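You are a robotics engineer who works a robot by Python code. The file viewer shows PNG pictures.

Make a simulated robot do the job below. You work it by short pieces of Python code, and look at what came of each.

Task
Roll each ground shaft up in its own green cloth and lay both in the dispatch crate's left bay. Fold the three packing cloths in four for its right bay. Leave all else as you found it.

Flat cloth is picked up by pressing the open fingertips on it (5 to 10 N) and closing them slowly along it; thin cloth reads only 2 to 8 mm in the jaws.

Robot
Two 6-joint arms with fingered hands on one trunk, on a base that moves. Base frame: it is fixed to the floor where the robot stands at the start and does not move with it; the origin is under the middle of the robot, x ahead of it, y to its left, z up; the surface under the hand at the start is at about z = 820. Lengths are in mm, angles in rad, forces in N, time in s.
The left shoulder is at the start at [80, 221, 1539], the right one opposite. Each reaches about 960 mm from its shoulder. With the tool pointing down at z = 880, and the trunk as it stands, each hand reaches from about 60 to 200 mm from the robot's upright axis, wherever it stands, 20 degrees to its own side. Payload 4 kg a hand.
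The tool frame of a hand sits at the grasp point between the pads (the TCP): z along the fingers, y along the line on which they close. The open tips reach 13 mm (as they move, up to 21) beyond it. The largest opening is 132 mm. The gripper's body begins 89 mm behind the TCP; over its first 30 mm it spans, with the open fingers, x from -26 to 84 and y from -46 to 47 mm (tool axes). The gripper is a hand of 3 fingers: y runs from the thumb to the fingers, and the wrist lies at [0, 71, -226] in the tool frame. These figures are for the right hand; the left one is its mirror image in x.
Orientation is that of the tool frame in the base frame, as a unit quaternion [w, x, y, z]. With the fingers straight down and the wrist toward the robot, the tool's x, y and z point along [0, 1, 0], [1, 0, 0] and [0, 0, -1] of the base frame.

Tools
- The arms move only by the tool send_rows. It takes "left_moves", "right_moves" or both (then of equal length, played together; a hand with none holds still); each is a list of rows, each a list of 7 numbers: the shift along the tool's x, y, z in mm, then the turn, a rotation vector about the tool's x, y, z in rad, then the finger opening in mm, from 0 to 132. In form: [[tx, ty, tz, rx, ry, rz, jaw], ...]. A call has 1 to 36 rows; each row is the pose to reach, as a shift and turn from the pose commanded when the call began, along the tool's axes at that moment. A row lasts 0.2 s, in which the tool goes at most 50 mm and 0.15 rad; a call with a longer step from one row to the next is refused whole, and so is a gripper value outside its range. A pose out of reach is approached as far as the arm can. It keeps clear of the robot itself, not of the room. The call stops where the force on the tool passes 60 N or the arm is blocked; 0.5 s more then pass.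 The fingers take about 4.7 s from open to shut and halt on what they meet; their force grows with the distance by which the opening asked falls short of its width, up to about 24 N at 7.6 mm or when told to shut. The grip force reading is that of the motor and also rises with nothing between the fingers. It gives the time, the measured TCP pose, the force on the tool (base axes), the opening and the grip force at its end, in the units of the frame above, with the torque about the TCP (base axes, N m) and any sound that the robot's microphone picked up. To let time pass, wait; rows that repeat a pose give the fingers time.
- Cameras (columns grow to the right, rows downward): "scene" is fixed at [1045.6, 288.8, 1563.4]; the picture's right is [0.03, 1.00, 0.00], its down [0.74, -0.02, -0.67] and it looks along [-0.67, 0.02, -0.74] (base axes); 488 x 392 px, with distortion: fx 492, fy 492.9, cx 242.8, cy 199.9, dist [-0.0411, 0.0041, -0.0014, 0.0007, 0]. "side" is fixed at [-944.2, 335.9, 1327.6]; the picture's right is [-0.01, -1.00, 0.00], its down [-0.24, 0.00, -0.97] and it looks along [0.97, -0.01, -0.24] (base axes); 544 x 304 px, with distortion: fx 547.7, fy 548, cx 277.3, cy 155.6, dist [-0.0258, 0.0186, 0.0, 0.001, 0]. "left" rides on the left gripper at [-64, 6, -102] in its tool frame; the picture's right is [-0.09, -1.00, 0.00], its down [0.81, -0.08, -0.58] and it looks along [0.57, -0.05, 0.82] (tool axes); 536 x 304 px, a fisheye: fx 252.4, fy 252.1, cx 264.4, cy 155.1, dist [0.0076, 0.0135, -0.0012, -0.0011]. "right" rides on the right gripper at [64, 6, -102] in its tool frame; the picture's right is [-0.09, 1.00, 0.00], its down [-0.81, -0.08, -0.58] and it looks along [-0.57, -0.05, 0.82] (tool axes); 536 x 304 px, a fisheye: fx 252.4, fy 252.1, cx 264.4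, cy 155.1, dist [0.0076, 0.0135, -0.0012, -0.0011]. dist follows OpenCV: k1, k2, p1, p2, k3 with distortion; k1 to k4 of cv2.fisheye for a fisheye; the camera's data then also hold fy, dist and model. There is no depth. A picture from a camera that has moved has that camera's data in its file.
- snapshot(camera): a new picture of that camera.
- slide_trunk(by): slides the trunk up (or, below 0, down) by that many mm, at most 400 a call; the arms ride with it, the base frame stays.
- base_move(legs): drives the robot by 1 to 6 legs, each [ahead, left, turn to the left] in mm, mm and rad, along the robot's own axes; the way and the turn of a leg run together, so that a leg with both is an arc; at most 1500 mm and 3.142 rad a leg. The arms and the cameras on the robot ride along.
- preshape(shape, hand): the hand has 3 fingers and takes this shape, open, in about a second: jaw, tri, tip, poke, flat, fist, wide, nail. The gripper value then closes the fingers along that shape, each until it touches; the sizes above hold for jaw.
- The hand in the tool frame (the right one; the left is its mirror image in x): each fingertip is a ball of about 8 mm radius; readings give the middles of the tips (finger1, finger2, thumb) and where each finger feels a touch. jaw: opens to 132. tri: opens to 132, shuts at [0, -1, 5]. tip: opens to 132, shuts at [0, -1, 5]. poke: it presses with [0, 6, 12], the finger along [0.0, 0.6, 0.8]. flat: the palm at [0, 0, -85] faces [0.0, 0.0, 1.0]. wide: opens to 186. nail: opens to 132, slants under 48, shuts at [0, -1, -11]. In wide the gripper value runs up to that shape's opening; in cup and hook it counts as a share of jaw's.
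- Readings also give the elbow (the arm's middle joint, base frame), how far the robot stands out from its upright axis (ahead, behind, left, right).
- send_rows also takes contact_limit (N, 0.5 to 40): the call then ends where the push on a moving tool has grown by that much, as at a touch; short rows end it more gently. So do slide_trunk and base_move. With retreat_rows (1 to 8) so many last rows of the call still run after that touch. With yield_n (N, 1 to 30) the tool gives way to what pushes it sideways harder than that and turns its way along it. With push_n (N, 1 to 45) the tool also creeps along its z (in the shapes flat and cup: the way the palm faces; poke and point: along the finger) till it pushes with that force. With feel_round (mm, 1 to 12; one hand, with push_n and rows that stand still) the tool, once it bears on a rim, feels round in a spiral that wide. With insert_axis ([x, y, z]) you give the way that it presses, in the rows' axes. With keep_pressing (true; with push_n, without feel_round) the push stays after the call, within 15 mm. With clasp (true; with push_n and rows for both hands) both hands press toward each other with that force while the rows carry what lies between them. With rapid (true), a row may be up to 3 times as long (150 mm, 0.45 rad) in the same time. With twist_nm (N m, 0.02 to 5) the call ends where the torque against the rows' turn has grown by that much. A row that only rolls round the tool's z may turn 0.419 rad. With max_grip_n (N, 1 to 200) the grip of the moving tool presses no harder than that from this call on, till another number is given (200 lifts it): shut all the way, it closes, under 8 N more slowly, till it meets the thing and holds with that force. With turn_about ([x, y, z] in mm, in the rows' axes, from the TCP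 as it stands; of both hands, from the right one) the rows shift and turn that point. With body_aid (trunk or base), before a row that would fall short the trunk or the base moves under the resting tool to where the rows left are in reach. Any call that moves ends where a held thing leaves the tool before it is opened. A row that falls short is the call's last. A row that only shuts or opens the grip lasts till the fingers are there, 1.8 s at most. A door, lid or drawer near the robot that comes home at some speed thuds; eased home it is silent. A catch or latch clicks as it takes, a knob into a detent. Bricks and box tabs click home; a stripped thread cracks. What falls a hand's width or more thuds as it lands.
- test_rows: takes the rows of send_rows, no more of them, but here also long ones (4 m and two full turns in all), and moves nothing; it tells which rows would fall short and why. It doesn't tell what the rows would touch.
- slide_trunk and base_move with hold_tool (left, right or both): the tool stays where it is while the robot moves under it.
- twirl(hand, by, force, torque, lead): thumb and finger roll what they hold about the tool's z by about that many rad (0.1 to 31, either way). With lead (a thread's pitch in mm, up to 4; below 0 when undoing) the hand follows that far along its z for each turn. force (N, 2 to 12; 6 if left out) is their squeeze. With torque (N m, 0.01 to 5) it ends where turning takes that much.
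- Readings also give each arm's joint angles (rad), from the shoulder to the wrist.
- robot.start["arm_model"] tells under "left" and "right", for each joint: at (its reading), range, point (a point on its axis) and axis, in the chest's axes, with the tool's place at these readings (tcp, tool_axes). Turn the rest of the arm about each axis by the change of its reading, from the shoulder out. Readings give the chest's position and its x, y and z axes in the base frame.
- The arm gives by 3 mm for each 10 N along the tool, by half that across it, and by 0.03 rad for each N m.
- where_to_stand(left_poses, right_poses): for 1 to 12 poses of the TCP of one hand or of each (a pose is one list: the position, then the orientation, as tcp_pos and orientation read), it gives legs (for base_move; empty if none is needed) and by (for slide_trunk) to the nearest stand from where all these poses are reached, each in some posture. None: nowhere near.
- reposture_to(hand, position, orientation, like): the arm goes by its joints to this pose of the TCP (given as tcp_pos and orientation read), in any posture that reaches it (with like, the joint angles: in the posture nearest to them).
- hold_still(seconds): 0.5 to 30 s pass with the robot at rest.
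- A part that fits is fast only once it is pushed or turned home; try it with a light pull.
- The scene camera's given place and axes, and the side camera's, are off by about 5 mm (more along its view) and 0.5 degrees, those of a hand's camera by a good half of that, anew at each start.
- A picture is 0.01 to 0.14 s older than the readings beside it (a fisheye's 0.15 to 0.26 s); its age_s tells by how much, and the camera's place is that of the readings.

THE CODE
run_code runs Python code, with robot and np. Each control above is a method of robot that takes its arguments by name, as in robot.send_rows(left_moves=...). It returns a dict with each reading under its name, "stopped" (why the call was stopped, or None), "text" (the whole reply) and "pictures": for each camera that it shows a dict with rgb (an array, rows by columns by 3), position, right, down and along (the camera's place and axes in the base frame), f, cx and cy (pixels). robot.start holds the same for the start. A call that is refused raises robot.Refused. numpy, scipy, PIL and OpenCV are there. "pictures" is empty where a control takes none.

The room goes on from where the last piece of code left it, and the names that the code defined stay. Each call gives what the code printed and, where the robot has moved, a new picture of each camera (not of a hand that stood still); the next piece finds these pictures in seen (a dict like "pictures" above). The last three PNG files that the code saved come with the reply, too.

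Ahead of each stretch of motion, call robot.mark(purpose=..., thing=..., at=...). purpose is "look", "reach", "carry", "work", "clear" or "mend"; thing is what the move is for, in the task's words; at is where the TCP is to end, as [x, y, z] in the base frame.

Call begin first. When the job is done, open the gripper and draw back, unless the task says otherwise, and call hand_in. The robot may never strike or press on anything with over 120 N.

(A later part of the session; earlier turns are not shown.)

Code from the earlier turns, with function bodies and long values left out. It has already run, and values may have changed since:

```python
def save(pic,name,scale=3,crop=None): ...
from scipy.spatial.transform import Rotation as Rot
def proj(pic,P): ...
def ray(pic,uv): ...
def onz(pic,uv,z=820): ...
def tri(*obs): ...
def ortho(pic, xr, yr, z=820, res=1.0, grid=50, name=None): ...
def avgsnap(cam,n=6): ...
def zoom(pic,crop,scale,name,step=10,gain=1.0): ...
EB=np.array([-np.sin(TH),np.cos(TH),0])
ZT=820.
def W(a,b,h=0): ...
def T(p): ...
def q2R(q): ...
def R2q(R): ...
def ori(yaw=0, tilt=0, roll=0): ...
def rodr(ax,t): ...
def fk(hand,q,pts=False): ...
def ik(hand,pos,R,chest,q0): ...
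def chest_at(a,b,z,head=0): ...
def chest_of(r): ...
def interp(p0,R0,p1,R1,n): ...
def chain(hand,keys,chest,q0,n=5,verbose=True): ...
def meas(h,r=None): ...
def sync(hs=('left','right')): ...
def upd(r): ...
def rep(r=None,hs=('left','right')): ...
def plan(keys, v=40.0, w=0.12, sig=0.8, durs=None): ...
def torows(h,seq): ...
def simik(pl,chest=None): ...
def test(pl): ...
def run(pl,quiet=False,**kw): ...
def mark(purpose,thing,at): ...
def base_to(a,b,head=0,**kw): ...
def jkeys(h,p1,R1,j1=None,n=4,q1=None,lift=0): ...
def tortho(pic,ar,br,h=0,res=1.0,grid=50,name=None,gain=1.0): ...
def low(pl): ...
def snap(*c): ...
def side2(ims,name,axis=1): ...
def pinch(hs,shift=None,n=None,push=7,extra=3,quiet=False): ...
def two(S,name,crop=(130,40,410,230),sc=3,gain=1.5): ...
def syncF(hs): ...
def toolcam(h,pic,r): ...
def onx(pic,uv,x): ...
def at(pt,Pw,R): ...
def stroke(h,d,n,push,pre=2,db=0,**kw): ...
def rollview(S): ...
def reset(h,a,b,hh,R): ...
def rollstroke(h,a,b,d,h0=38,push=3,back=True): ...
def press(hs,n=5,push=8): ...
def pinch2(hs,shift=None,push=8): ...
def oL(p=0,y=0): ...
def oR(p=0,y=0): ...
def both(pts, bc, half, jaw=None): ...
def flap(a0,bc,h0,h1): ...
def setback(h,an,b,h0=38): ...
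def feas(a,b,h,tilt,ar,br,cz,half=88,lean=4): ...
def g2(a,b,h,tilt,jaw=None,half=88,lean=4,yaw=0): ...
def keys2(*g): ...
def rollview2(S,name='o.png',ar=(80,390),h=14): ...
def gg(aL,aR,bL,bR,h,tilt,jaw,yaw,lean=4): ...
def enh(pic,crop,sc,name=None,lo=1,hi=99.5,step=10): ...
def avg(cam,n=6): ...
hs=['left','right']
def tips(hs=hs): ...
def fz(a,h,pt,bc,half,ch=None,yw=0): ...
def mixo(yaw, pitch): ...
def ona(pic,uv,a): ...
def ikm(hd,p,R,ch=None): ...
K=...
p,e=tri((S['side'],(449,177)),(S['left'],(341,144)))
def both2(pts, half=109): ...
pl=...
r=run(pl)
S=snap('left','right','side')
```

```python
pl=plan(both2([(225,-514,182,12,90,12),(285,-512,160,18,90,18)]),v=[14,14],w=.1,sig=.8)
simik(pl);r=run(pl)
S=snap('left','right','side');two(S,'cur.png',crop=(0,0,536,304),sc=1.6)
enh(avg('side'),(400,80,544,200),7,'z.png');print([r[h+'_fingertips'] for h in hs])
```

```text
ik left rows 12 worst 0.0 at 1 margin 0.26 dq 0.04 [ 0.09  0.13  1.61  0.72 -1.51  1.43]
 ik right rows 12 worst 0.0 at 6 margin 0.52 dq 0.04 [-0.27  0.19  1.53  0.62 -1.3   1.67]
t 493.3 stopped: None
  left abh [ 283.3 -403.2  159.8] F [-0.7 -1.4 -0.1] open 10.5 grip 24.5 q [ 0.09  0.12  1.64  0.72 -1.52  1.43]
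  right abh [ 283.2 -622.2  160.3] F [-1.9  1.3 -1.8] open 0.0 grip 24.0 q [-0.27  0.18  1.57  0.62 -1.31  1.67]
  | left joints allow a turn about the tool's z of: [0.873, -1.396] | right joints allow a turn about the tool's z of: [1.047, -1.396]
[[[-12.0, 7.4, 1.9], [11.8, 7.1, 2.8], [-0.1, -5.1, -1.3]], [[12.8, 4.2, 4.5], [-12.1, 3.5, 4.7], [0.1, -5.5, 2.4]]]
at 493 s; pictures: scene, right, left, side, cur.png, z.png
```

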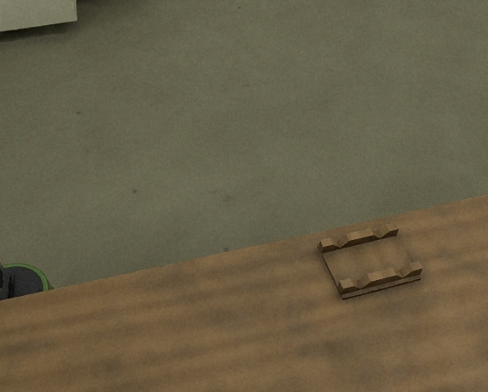

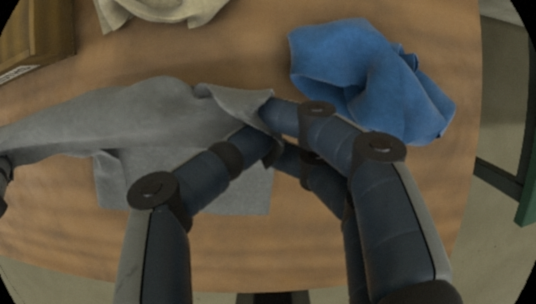

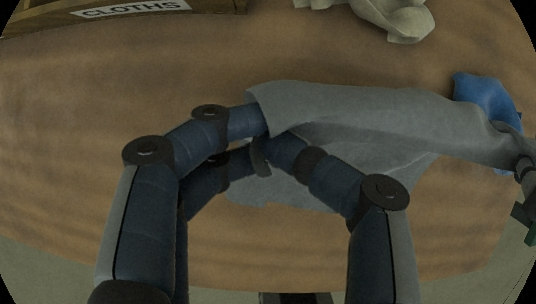

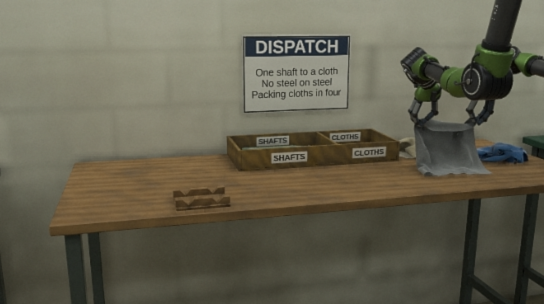

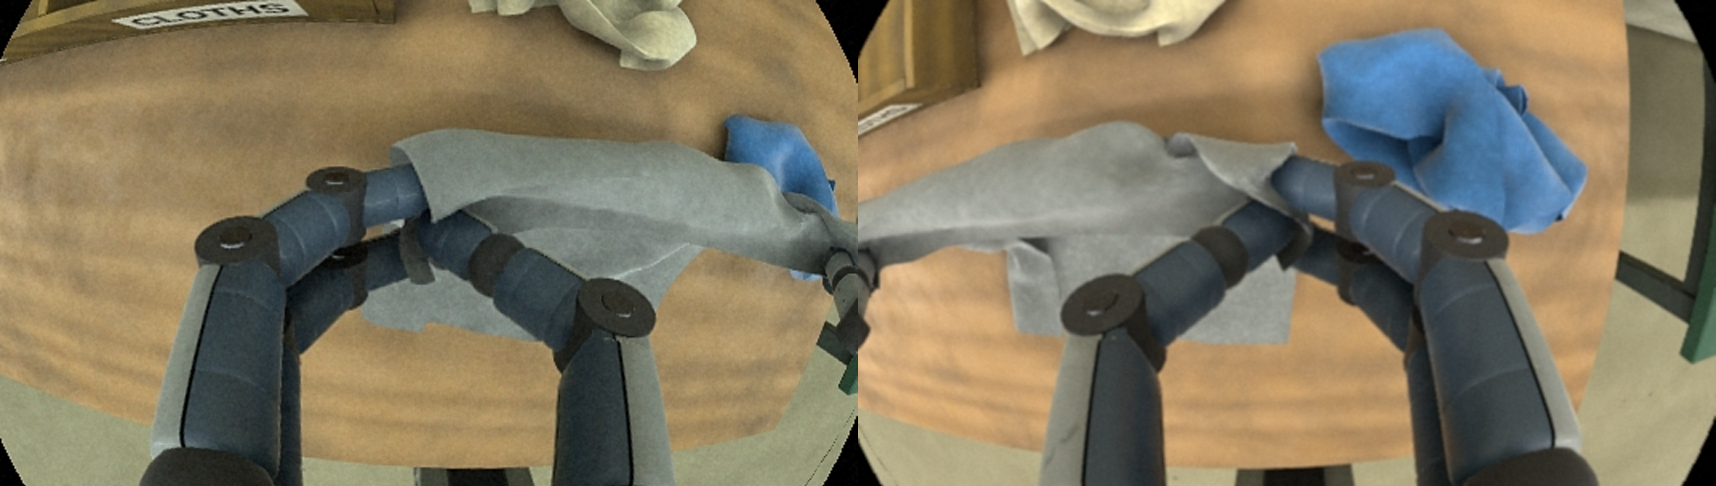

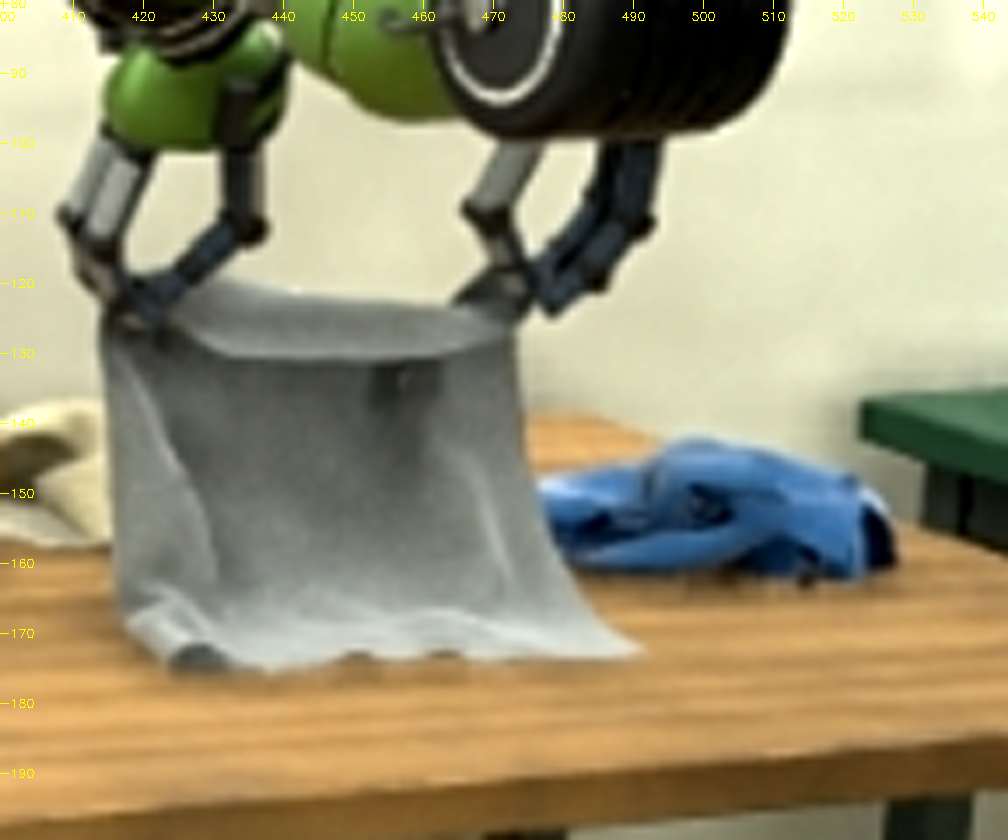

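```python
SH={k:avg(k) for k in('left','right')}
side2([tortho(SH['left'],(80,330),(-680,-320),3,.45,25,gain=1.8),tortho(SH['right'],(80,330),(-680,-320),3,.45,25,gain=1.5)],'o.png')
side2([enh(SH['left'],(200,120,340,225),6),enh(SH['right'],(60,120,200,225),6)],'z.png')
```

```text
at 493 s; pictures: o.png, z.png
```

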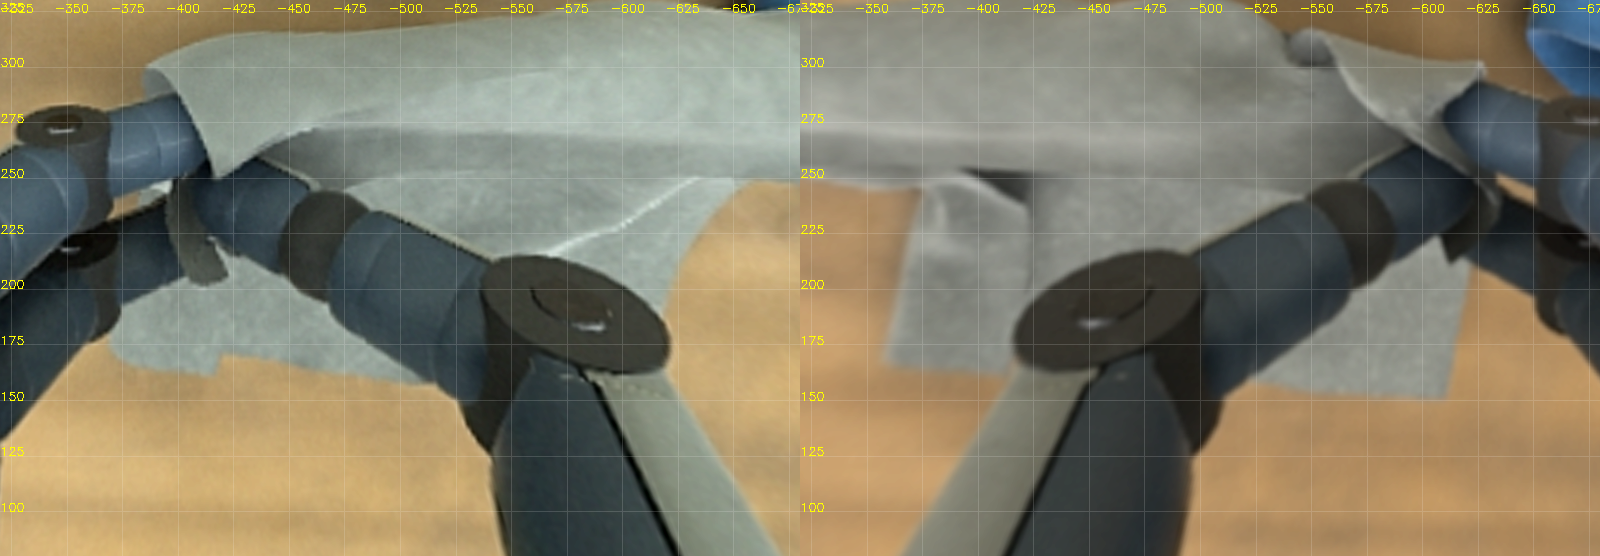

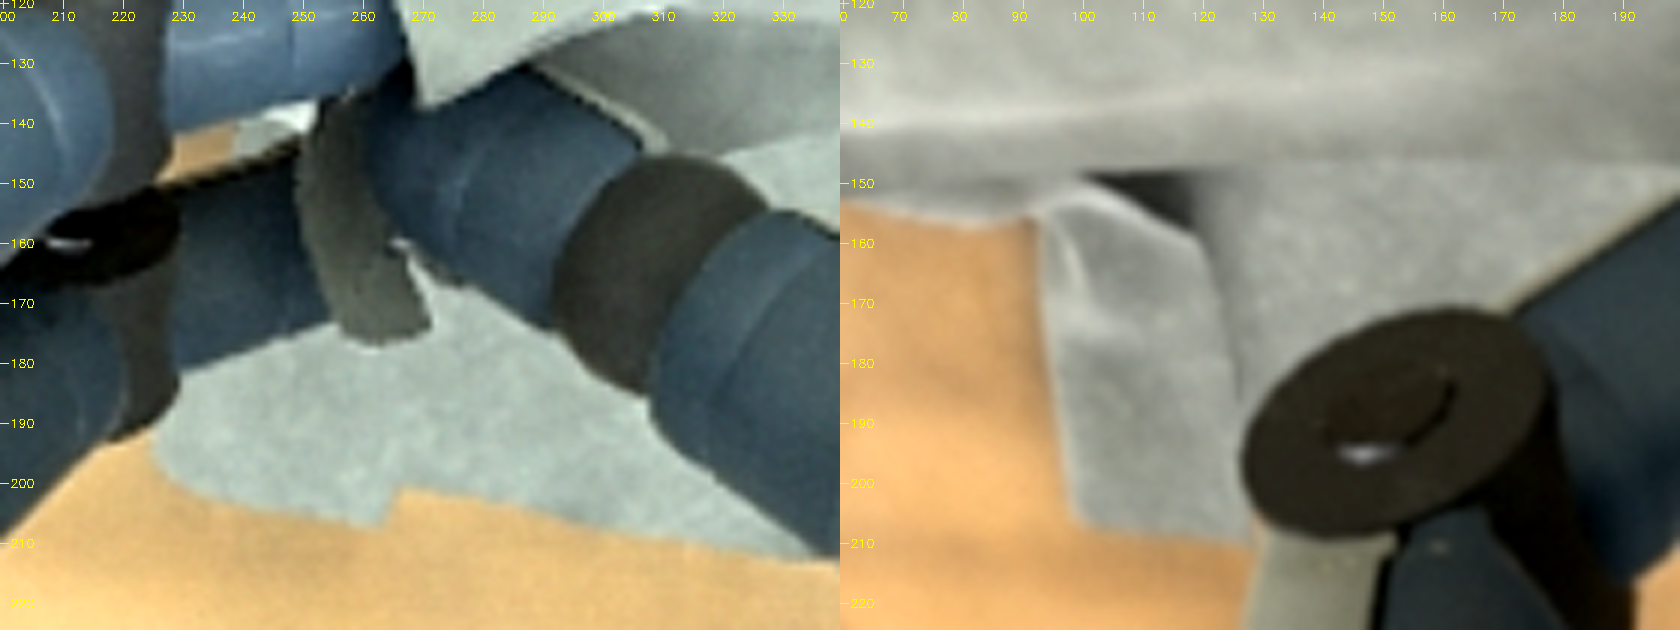

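```python
pl=plan(both2([(258,-508,132,12,90,12),(218,-502,86,5,90,5),(182,-498,32,0,90,0)]),v=[12,12,10],w=.1,sig=.8)
simik(pl);mark('work','grey packing cloth: fold it in half',W(182,-389,32))
r=run(pl)
S=snap('left','right','side');two(S,'cur.png',crop=(0,0,536,304),sc=1.6)
enh(avg('side'),(400,120,544,200),7,'z.png');print([r[h+'_fingertips'] for h in hs])
```

```text
ik left rows 18 worst 0.0 at 1 margin 0.44 dq 0.03 [ 0.13  0.08  1.34  0.69 -1.52  1.38]
 ik right rows 18 worst 0.0 at 17 margin 0.69 dq 0.03 [-0.32  0.15  1.25  0.7  -1.24  1.69]
t 497.5 stopped: None
  left abh [ 180.7 -389.3   31.4] F [-0.5 -0.5 -0.3] open 10.5 grip 24.1 q [ 0.13  0.06  1.36  0.69 -1.53  1.39]
  right abh [ 181.2 -607.7   32.2] F [-0.2  0.3  0. ] open 0.0 grip 23.9 q [-0.32  0.13  1.27  0.7  -1.25  1.7 ]
  | left joints allow a turn about the tool's z of: [1.047, -1.396] | right joints allow a turn about the tool's z of: [1.047, -5.061]
[[[-12.0, 7.4, 1.9], [11.8, 7.1, 2.8], [0.3, -5.2, -0.5]], [[12.8, 4.2, 4.5], [-12.1, 3.5, 4.7], [0.1, -5.5, 2.4]]]
at 497 s; pictures: scene, right, left, side, cur.png, z.png
```

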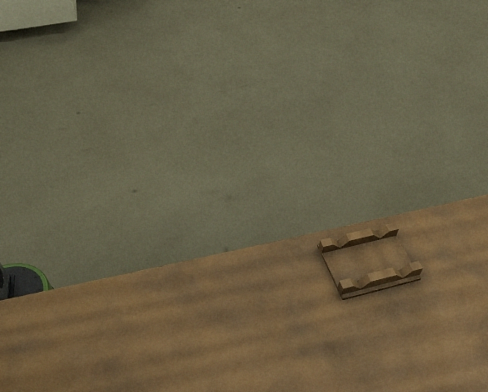

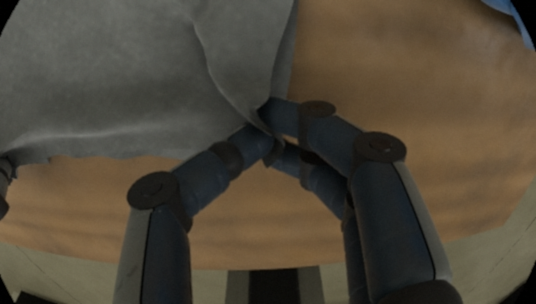

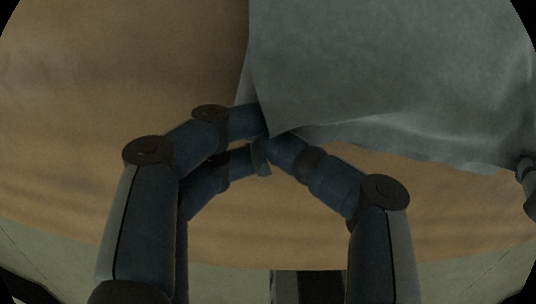

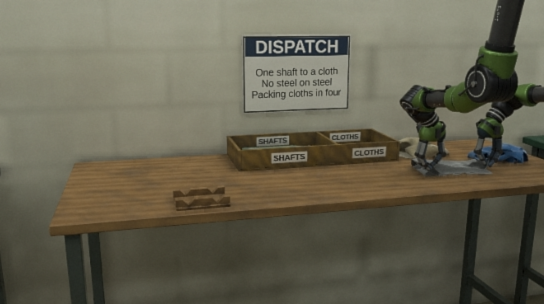

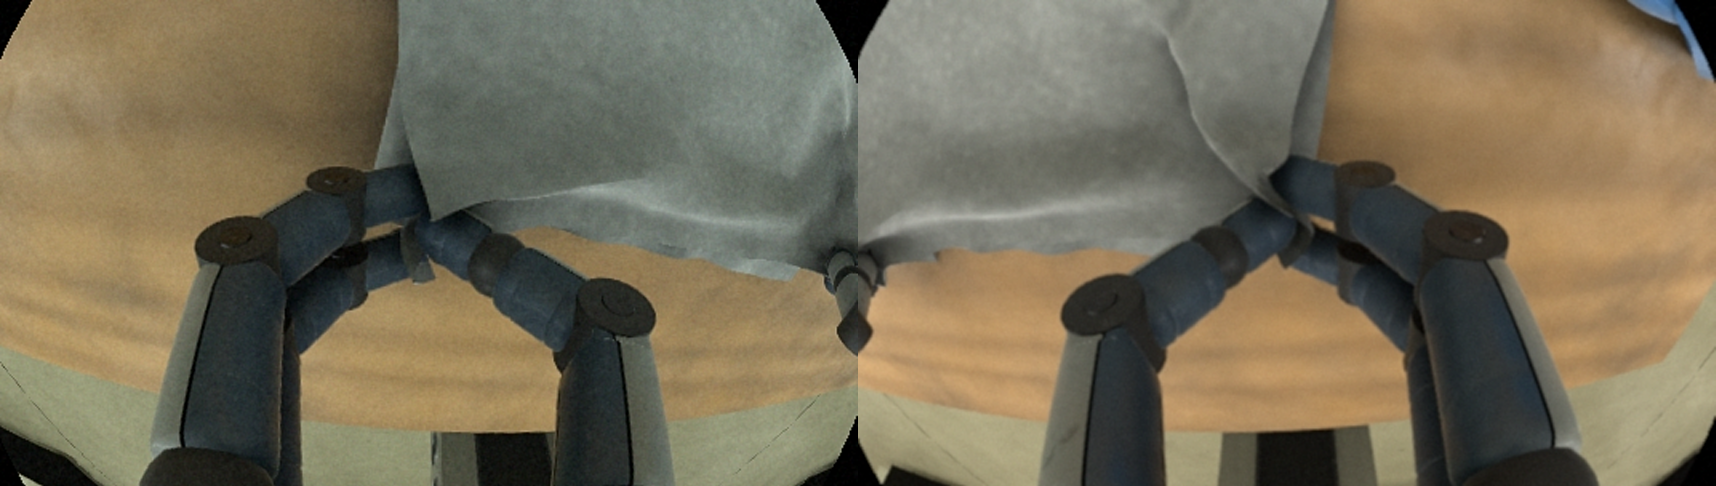

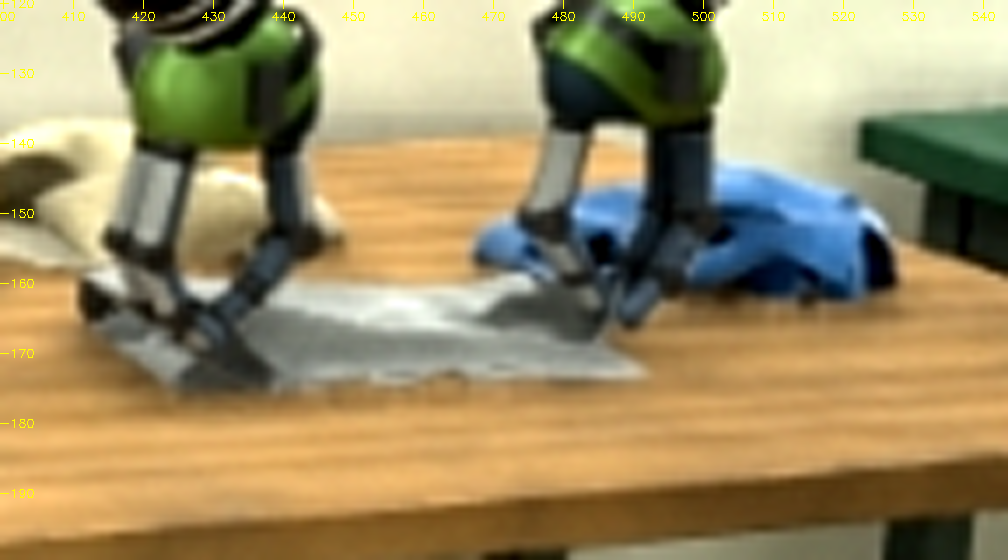

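```python
def mix3(yaw,tilt,pitch): return Rot.from_rotvec(-np.radians(pitch)*EB).as_matrix()@ori(yaw,tilt)
for (a,b,h) in((182,-389,40),(230,-389,120),(280,-389,170),(150,-389,262),(220,-389,262),(150,-330,262)):
    print((a,b,h))
    for tl in(35,50,65): print('   tilt',tl,[ikm('left',W(a,b,h),mix3(90,tl,pt)) for pt in(0,15,30,45,60)])
```

```text
(182, -389, 40)
   tilt 35 [0.59, 0.85, 0.98, 0.8, -5.82]
   tilt 50 [0.61, 0.82, 0.69, 0.32, -18.84]
   tilt 65 [0.63, 0.67, 0.42, 0.07, -34.81]
(230, -389, 120)
   tilt 35 [0.38, 0.63, 0.87, 0.88, 0.62]
   tilt 50 [0.4, 0.61, 0.86, 0.62, 0.18]
   tilt 65 [0.42, 0.59, 0.64, 0.37, 0.0]
(280, -389, 170)
   tilt 35 [0.29, 0.51, 0.8, 0.84, 0.9]
   tilt 50 [0.32, 0.52, 0.76, 0.78, 0.43]
   tilt 65 [0.36, 0.52, 0.7, 0.52, 0.19]
(150, -389, 262)
   tilt 35 [-12.73, 0.19, 0.31, 0.3, 0.37]
   tilt 50 [-13.36, 0.17, 0.44, 0.44, 0.47]
   tilt 65 [-12.81, 0.13, 0.34, 0.54, 0.36]
(220, -389, 262)
   tilt 35 [-4.5, 0.21, 0.48, 0.44, 0.49]
   tilt 50 [-1.72, 0.21, 0.47, 0.59, 0.61]
   tilt 65 [0.02, 0.2, 0.41, 0.62, 0.43]
(150, -330, 262)
   tilt 35 [-15.4, 0.19, 0.27, 0.27, 0.34]
   tilt 50 [-9.7, 0.2, 0.39, 0.38, 0.44]
   tilt 65 [-3.59, 0.2, 0.43, 0.56, 0.43]
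at 497 s; pictures: none, as the robot has not moved
```

```python
def both3(pts):
    # (a,bc,h,pitch,tiltL,half[,tiltR])
    return {'left':[(W(p[0],p[1]+p[5],p[2]),mix3(90,p[4],p[3]),0) for p in pts],
            'right':[(W(p[0],p[1]-p[5],p[2]),mix3(-90,p[6] if len(p)>6 else 0,p[3]),0) for p in pts]}
pl=plan(both3([(205,-498,95,6,20,107),(185,-492,190,14,45,104),(112,-485,270,22,55,103)]),v=[16,22,22],w=.11,sig=.8)
simik(pl);r=test(pl)
if 'short' not in r['text']:
    mark('mend','grey packing cloth: open its tucked-in left side',W(112,-382,270))
    r=run(pl)
    S=snap('left','right','side');two(S,'cur.png',crop=(0,0,536,304),sc=1.6)
    enh(avg('side'),(400,60,544,200),6,'z.png');print([r[h+'_fingertips'] for h in hs])
```

```text
ik left rows 16 worst 0.0 at 15 margin 0.23 dq 0.11 [-0.55 -0.17  2.15 -0.43 -1.77  2.06]
 ik right rows 16 worst 0.0 at 12 margin 0.31 dq 0.09 [-0.55 -0.17  2.26  0.43 -1.42  2.04]
right hand would fall short: row 14, 15, 16 (row 14: the arm would meet the other arm; short by 5.0 mm and 0.0 rad; another posture of the arm reaches the last pose; with body_aid the robot looks for a place from which the rows are in reach)
left fingertips at the last pose, as now bent (base frame): [[747.0, -209.0, 1098.0], [726.0, -214.0, 1089.0], [742.0, -219.0, 1086.0]]
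right fingertips at the last pose, as now bent (base frame): [[801.0, -419.0, 1090.0], [779.0, -424.0, 1081.0], [787.0, -412.0, 1088.0]]
at 497 s; pictures: scene, side
```

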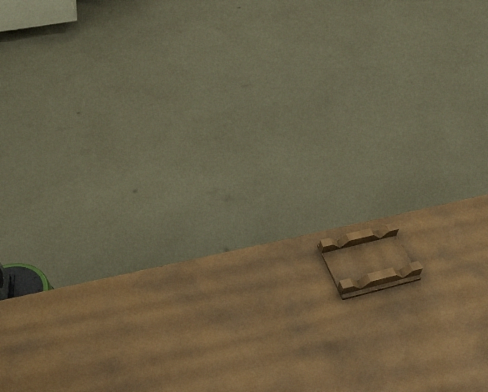

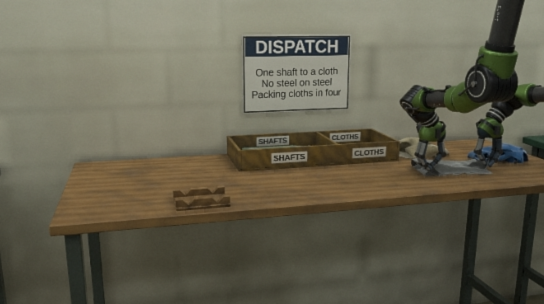

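```python
pl=plan(both3([(205,-498,95,6,20,107,-5),(185,-494,190,14,44,105,-12),(112,-490,270,22,53,104,-16)]),v=[16,22,22],w=.11,sig=.8)
simik(pl);r=test(pl)
if 'short' not in r['text']:
    mark('mend','grey packing cloth: open its tucked-in left side',W(112,-386,270))
    r=run(pl)
    S=snap('left','right','side');two(S,'cur.png',crop=(0,0,536,304),sc=1.6)
    enh(avg('side'),(400,60,544,200),6,'z.png');print([r[h+'_fingertips'] for h in hs])
```

```text
ik left rows 16 worst 0.0 at 15 margin 0.24 dq 0.11 [-0.54 -0.17  2.16 -0.4  -1.77  2.05]
 ik right rows 16 worst 0.0 at 12 margin 0.32 dq 0.09 [-0.32 -0.25  2.24  0.84 -1.38  1.78]
every row is in reach
left fingertips at the last pose, as now bent (base frame): [[748.0, -213.0, 1098.0], [727.0, -218.0, 1089.0], [742.0, -223.0, 1086.0]]
right fingertips at the last pose, as now bent (base frame): [[802.0, -423.0, 1089.0], [781.0, -428.0, 1080.0], [787.0, -417.0, 1090.0]]
t 501.3 stopped: None
  left abh [ 111.6 -386.3  269.6] F [ 1.  -1.9  0.4] open 10.5 grip 24.4 q [-0.55 -0.18  2.17 -0.4  -1.77  2.06]
  right abh [ 111.3 -595.2  270.4] F [-1.6  1.8 -2.6] open 0.0 grip 23.9 q [-0.32 -0.26  2.26  0.84 -1.38  1.78]
  | left joints allow a turn about the tool's z of: [0.349, -0.873] | right joints allow a turn about the tool's z of: [0.873, -0.873]
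[[[-12.0, 7.4, 1.9], [11.8, 7.1, 2.8], [0.3, -5.7, -1.6]], [[12.8, 4.2, 4.5], [-12.1, 3.5, 4.7], [0.1, -5.5, 2.4]]]
at 503 s; pictures: scene, right, left, side, cur.png, z.png
```

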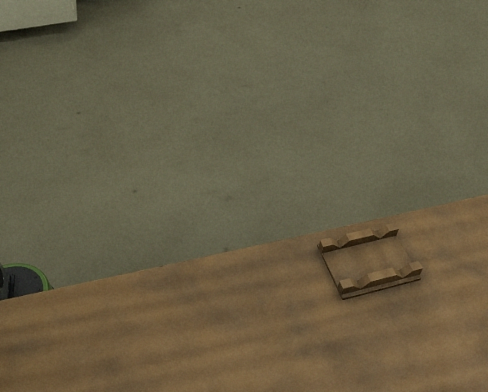

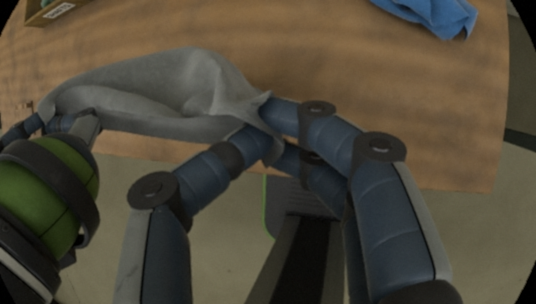

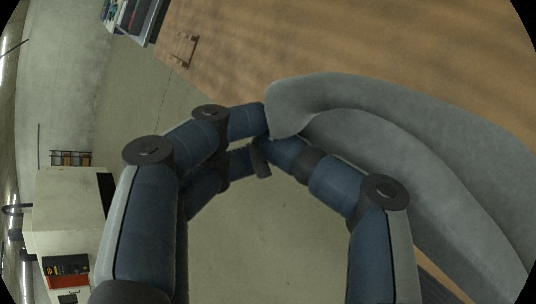

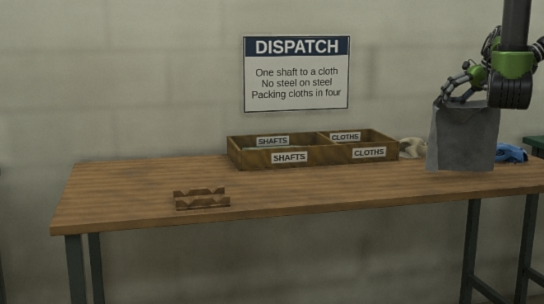

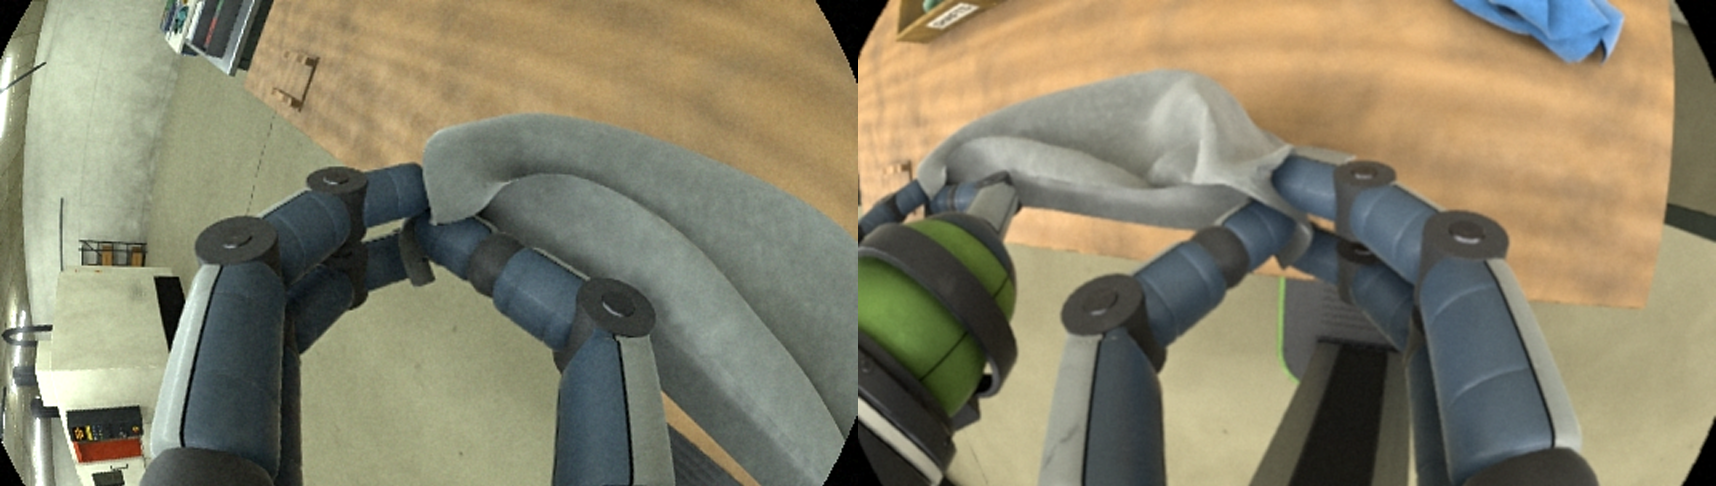

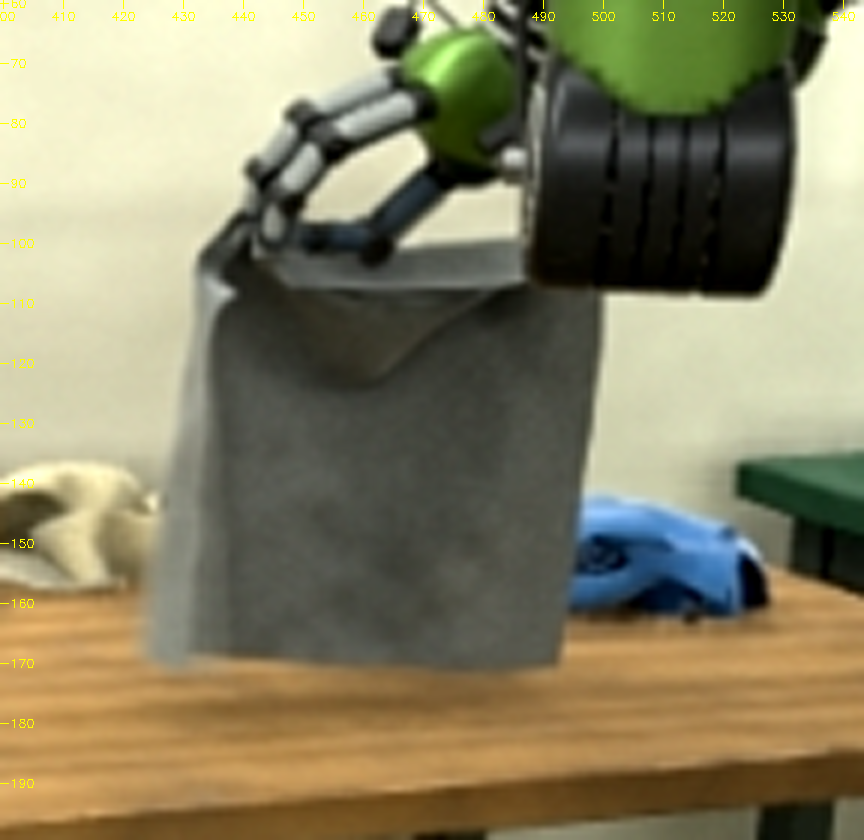

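```python
ims=[]
for i in range(4):
    P_=robot.snapshot(camera='side');print(P_.get('time'));ims.append(enh(P_['pictures']['side'],(415,90,505,185),5))
side2(ims,'z.png')
S=snap('left','right','scene')
enh(S['right'],(0,40,200,200),5,'z2.png');
```

```text
None
None
None
None
at 505 s; pictures: z.png, z2.png
```

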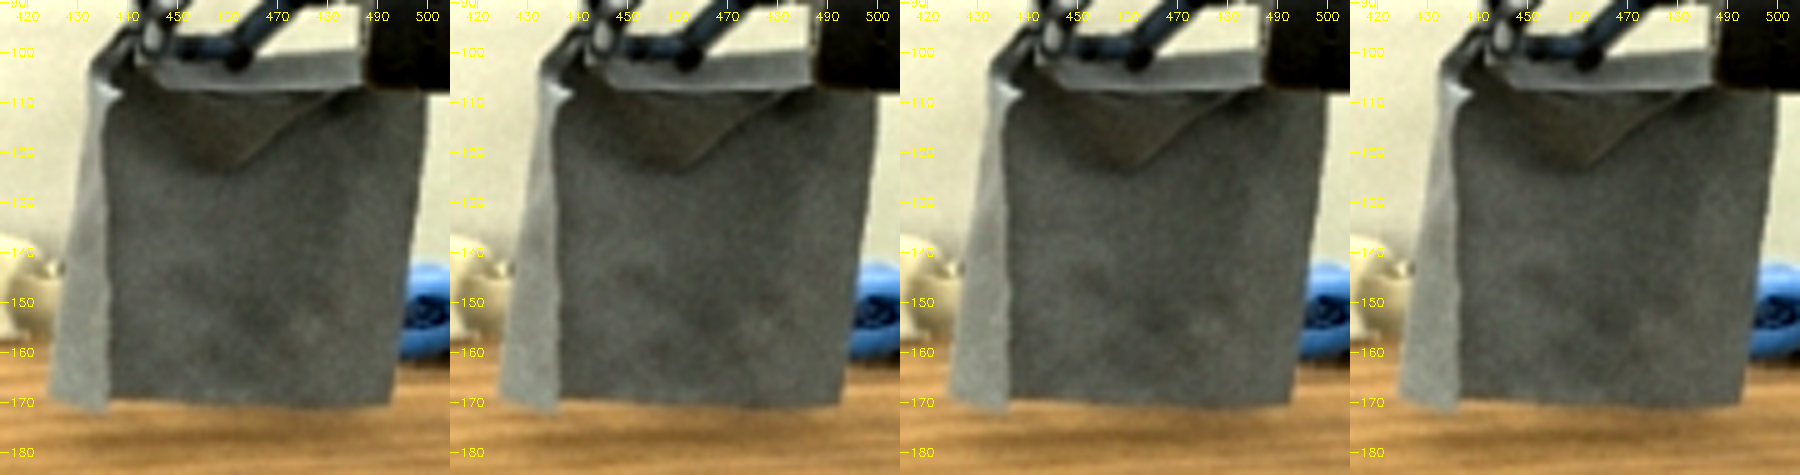

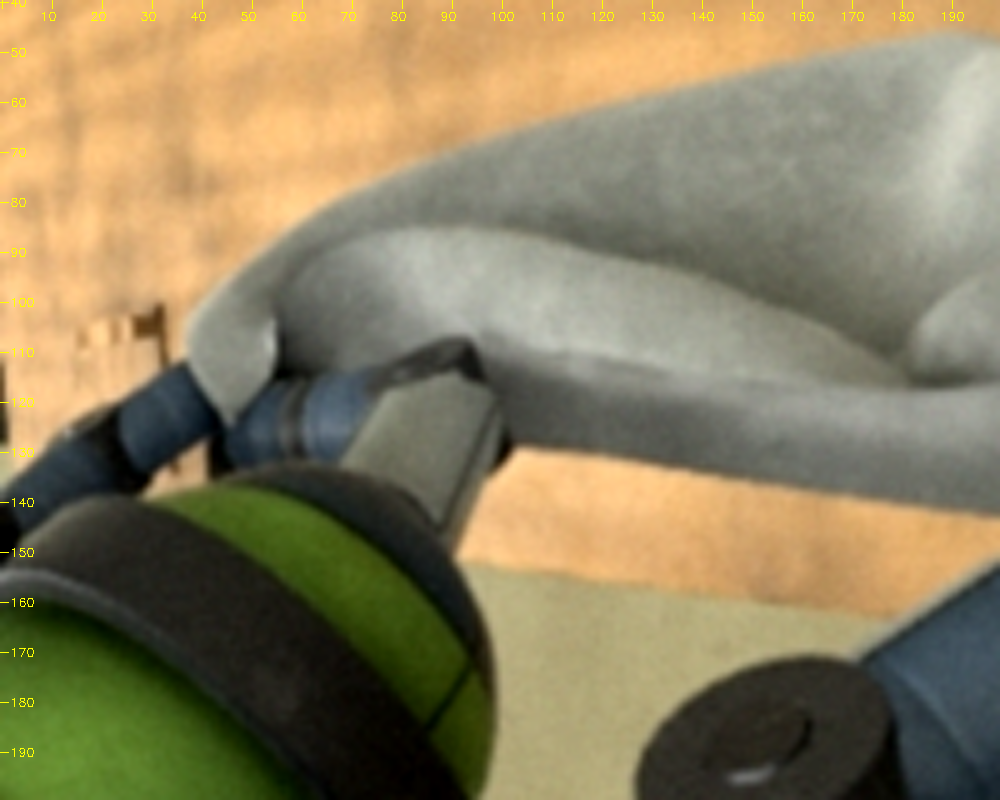

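```python
pl=plan(both3([(92,-430,266,24,53,104,-16),(90,-436,251,24,53,104,-16),(100,-498,249,22,53,104,-16),(138,-520,241,20,53,104,-16)]),v=[16,8,12,12],w=.11,sig=.7)
simik(pl);r=test(pl)
if 'short' not in r['text']:
    r=run(pl)
    S=snap('left','right','side');two(S,'cur.png',crop=(0,0,536,304),sc=1.6)
    enh(avg('side',3),(400,80,544,200),7,'z.png');print([r[h+'_fingertips'] for h in hs])
```

```text
ik left rows 18 worst 0.0 at 0 margin 0.24 dq 0.04 [-0.57 -0.08  1.99 -0.38 -1.73  2.1 ]
 ik right rows 18 worst 0.0 at 0 margin 0.33 dq 0.06 [-0.19 -0.2   2.12  0.91 -1.44  1.67]
every row is in reach
left fingertips at the last pose, as now bent (base frame): [[781.0, -236.0, 1069.0], [759.0, -241.0, 1061.0], [774.0, -247.0, 1057.0]]
right fingertips at the last pose, as now bent (base frame): [[834.0, -446.0, 1060.0], [812.0, -451.0, 1052.0], [819.0, -441.0, 1061.0]]
t 508.9 stopped: None
  left abh [ 136.5 -416.4  240.9] F [ 0.5 -1.5  0.1] open 10.5 grip 24.3 q [-0.58 -0.09  2.   -0.39 -1.74  2.11]
  right abh [ 136.1 -625.1  241.2] F [-2.   2.  -2.3] open 0.0 grip 23.6 q [-0.19 -0.22  2.14  0.92 -1.44  1.66]
  | left joints allow a turn about the tool's z of: [0.349, -0.873] | right joints allow a turn about the tool's z of: [1.047, -0.873]
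[[[-12.0, 7.4, 1.9], [11.8, 7.1, 2.8], [0.3, -5.7, -1.6]], [[12.8, 4.2, 4.5], [-12.1, 3.5, 4.7], [0.1, -5.5, 2.4]]]
at 510 s; pictures: scene, right, left, side, cur.png, z.png
```

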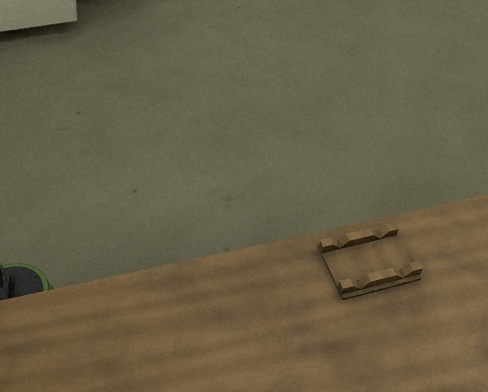

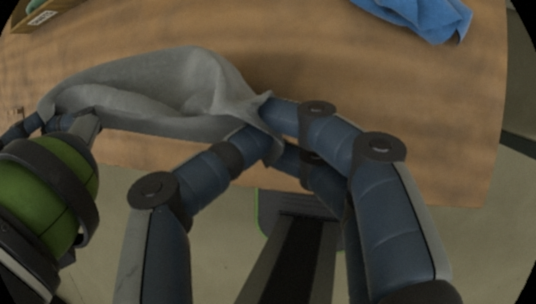

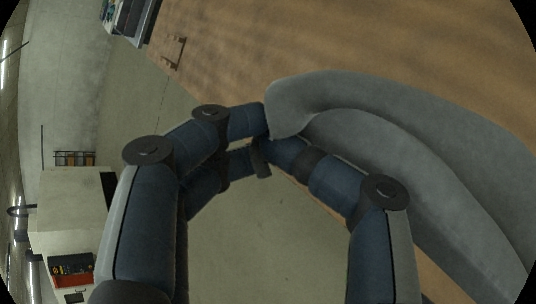

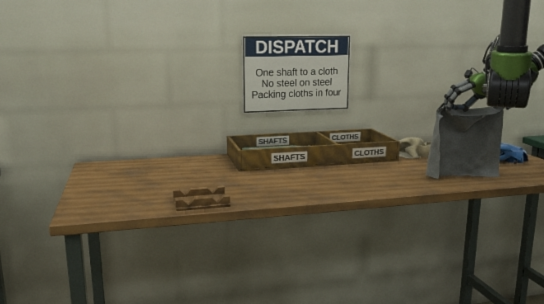

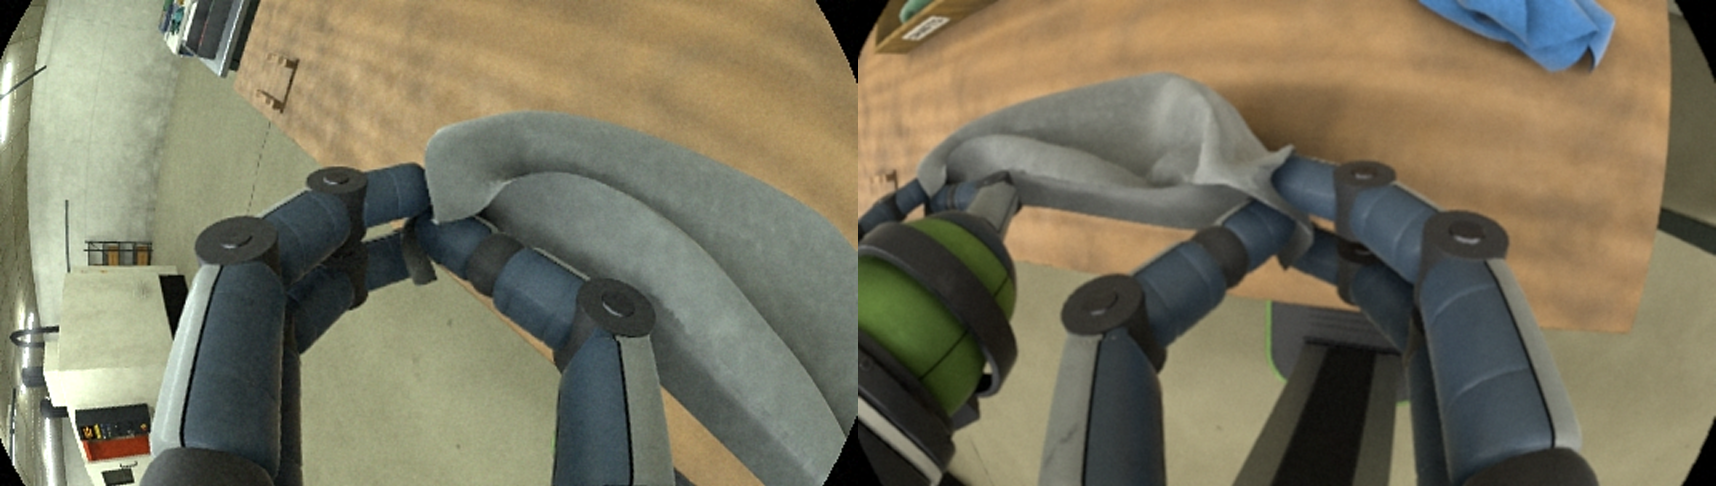

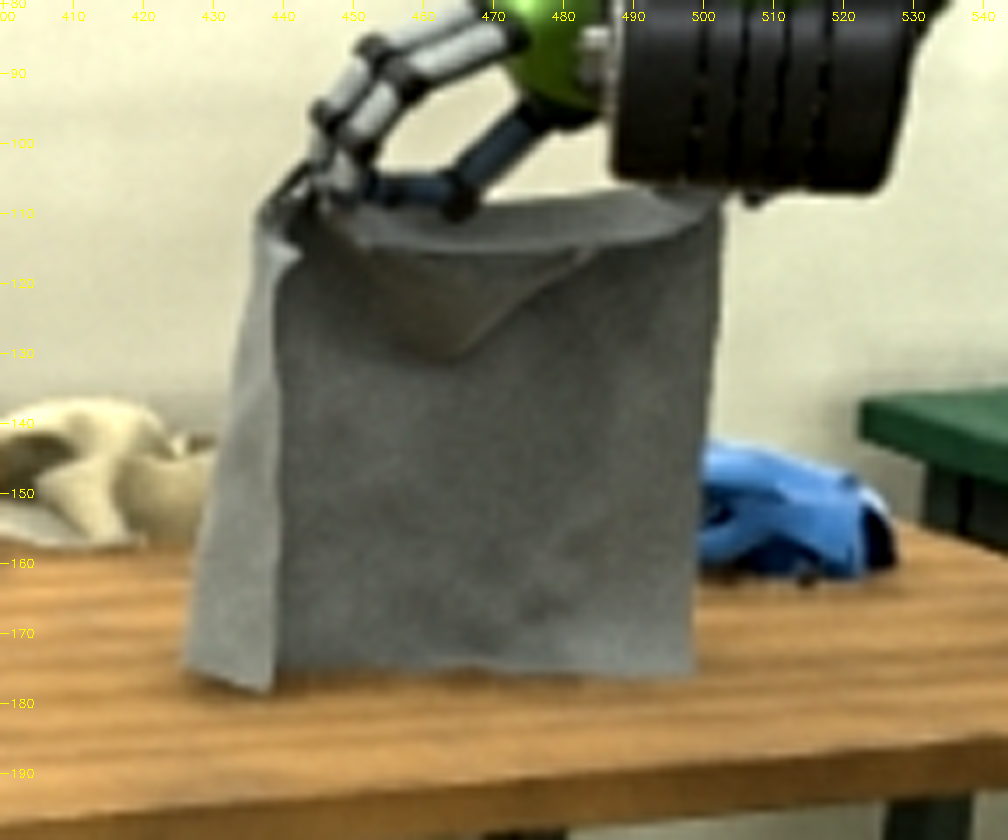

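```python
P_=avg('side',4)
print('TCP px',proj(P_,meas('left')[0]),proj(P_,meas('right')[0]))
for u in((426,174.5),(438,178.5),(440,174.5),(498.5,175.5)): print(u,T(onz(P_,u,ZT+1)).round(0))
print(proj(P_,W(383,-375,0)),proj(P_,W(0,-600,0)))
enh(P_,(420,150,470,190),16,'z.png',step=5);
```

```text
TCP px [451.87780819 108.85871412] [508.6525633  106.44686308]
(426, 174.5) [ 229. -393.    1.]
(438, 178.5) [ 174. -407.    1.]
(440, 174.5) [ 217. -440.    1.]
(498.5, 175.5) [ 156. -627.    1.]
[400.55385512 164.11915533] [521.95020467 189.4628556 ]
at 510 s; pictures: z.png
```

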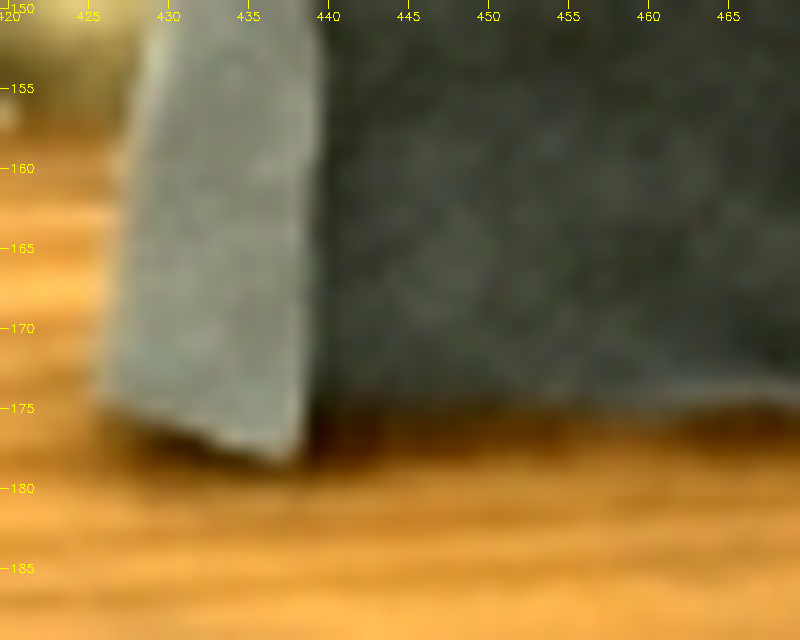

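```python
def both4(pts):
    # (a,bc,hL,hR,pitch,tiltL,half,tiltR)
    return {'left':[(W(p[0],p[1]+p[6],p[2]),mix3(90,p[5],p[4]),0) for p in pts],
            'right':[(W(p[0],p[1]-p[6],p[3]),mix3(-90,p[7],p[4]),0) for p in pts]}
pl=plan(both4([(134,-524,228,241,20,53,104,-16),(122,-596,228,241,20,53,104,-16)]),v=[6,11],w=.11,sig=.7)
simik(pl);r=test(pl)
if 'short' not in r['text']:
    r=run(pl)
    enh(avg('side',3),(400,80,544,200),7,'z.png');print([r[h+'_fingertips'] for h in hs])
```

```text
ik left rows 12 worst 0.0 at 3 margin 0.24 dq 0.03 [-0.76  0.01  1.86 -0.41 -1.76  2.28]
 ik right rows 12 worst 0.0 at 0 margin 0.37 dq 0.04 [ 0.07 -0.25  2.17  1.   -1.64  1.52]
every row is in reach
left fingertips at the last pose, as now bent (base frame): [[783.0, -314.0, 1056.0], [761.0, -319.0, 1048.0], [776.0, -325.0, 1044.0]]
right fingertips at the last pose, as now bent (base frame): [[836.0, -524.0, 1060.0], [814.0, -529.0, 1052.0], [822.0, -518.0, 1061.0]]
t 512.3 stopped: None
  left abh [ 121.1 -492.4  228.2] F [ 1.  -1.8  0.4] open 10.5 grip 24.5 q [-0.77  0.    1.87 -0.42 -1.77  2.29]
  right abh [ 120.6 -700.8  241.5] F [-1.6  2.2 -2.3] open 0.0 grip 23.6 q [ 0.08 -0.26  2.18  1.01 -1.64  1.52]
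  | left joints allow a turn about the tool's z of: [0.349, -0.698] | right joints allow a turn about the tool's z of: [1.222, -0.524]
[[[-12.0, 7.4, 1.9], [11.8, 7.1, 2.8], [0.3, -5.7, -1.6]], [[12.8, 4.2, 4.5], [-12.1, 3.5, 4.7], [0.1, -5.5, 2.4]]]
at 512 s; pictures: scene, right, left, side, z.png
```

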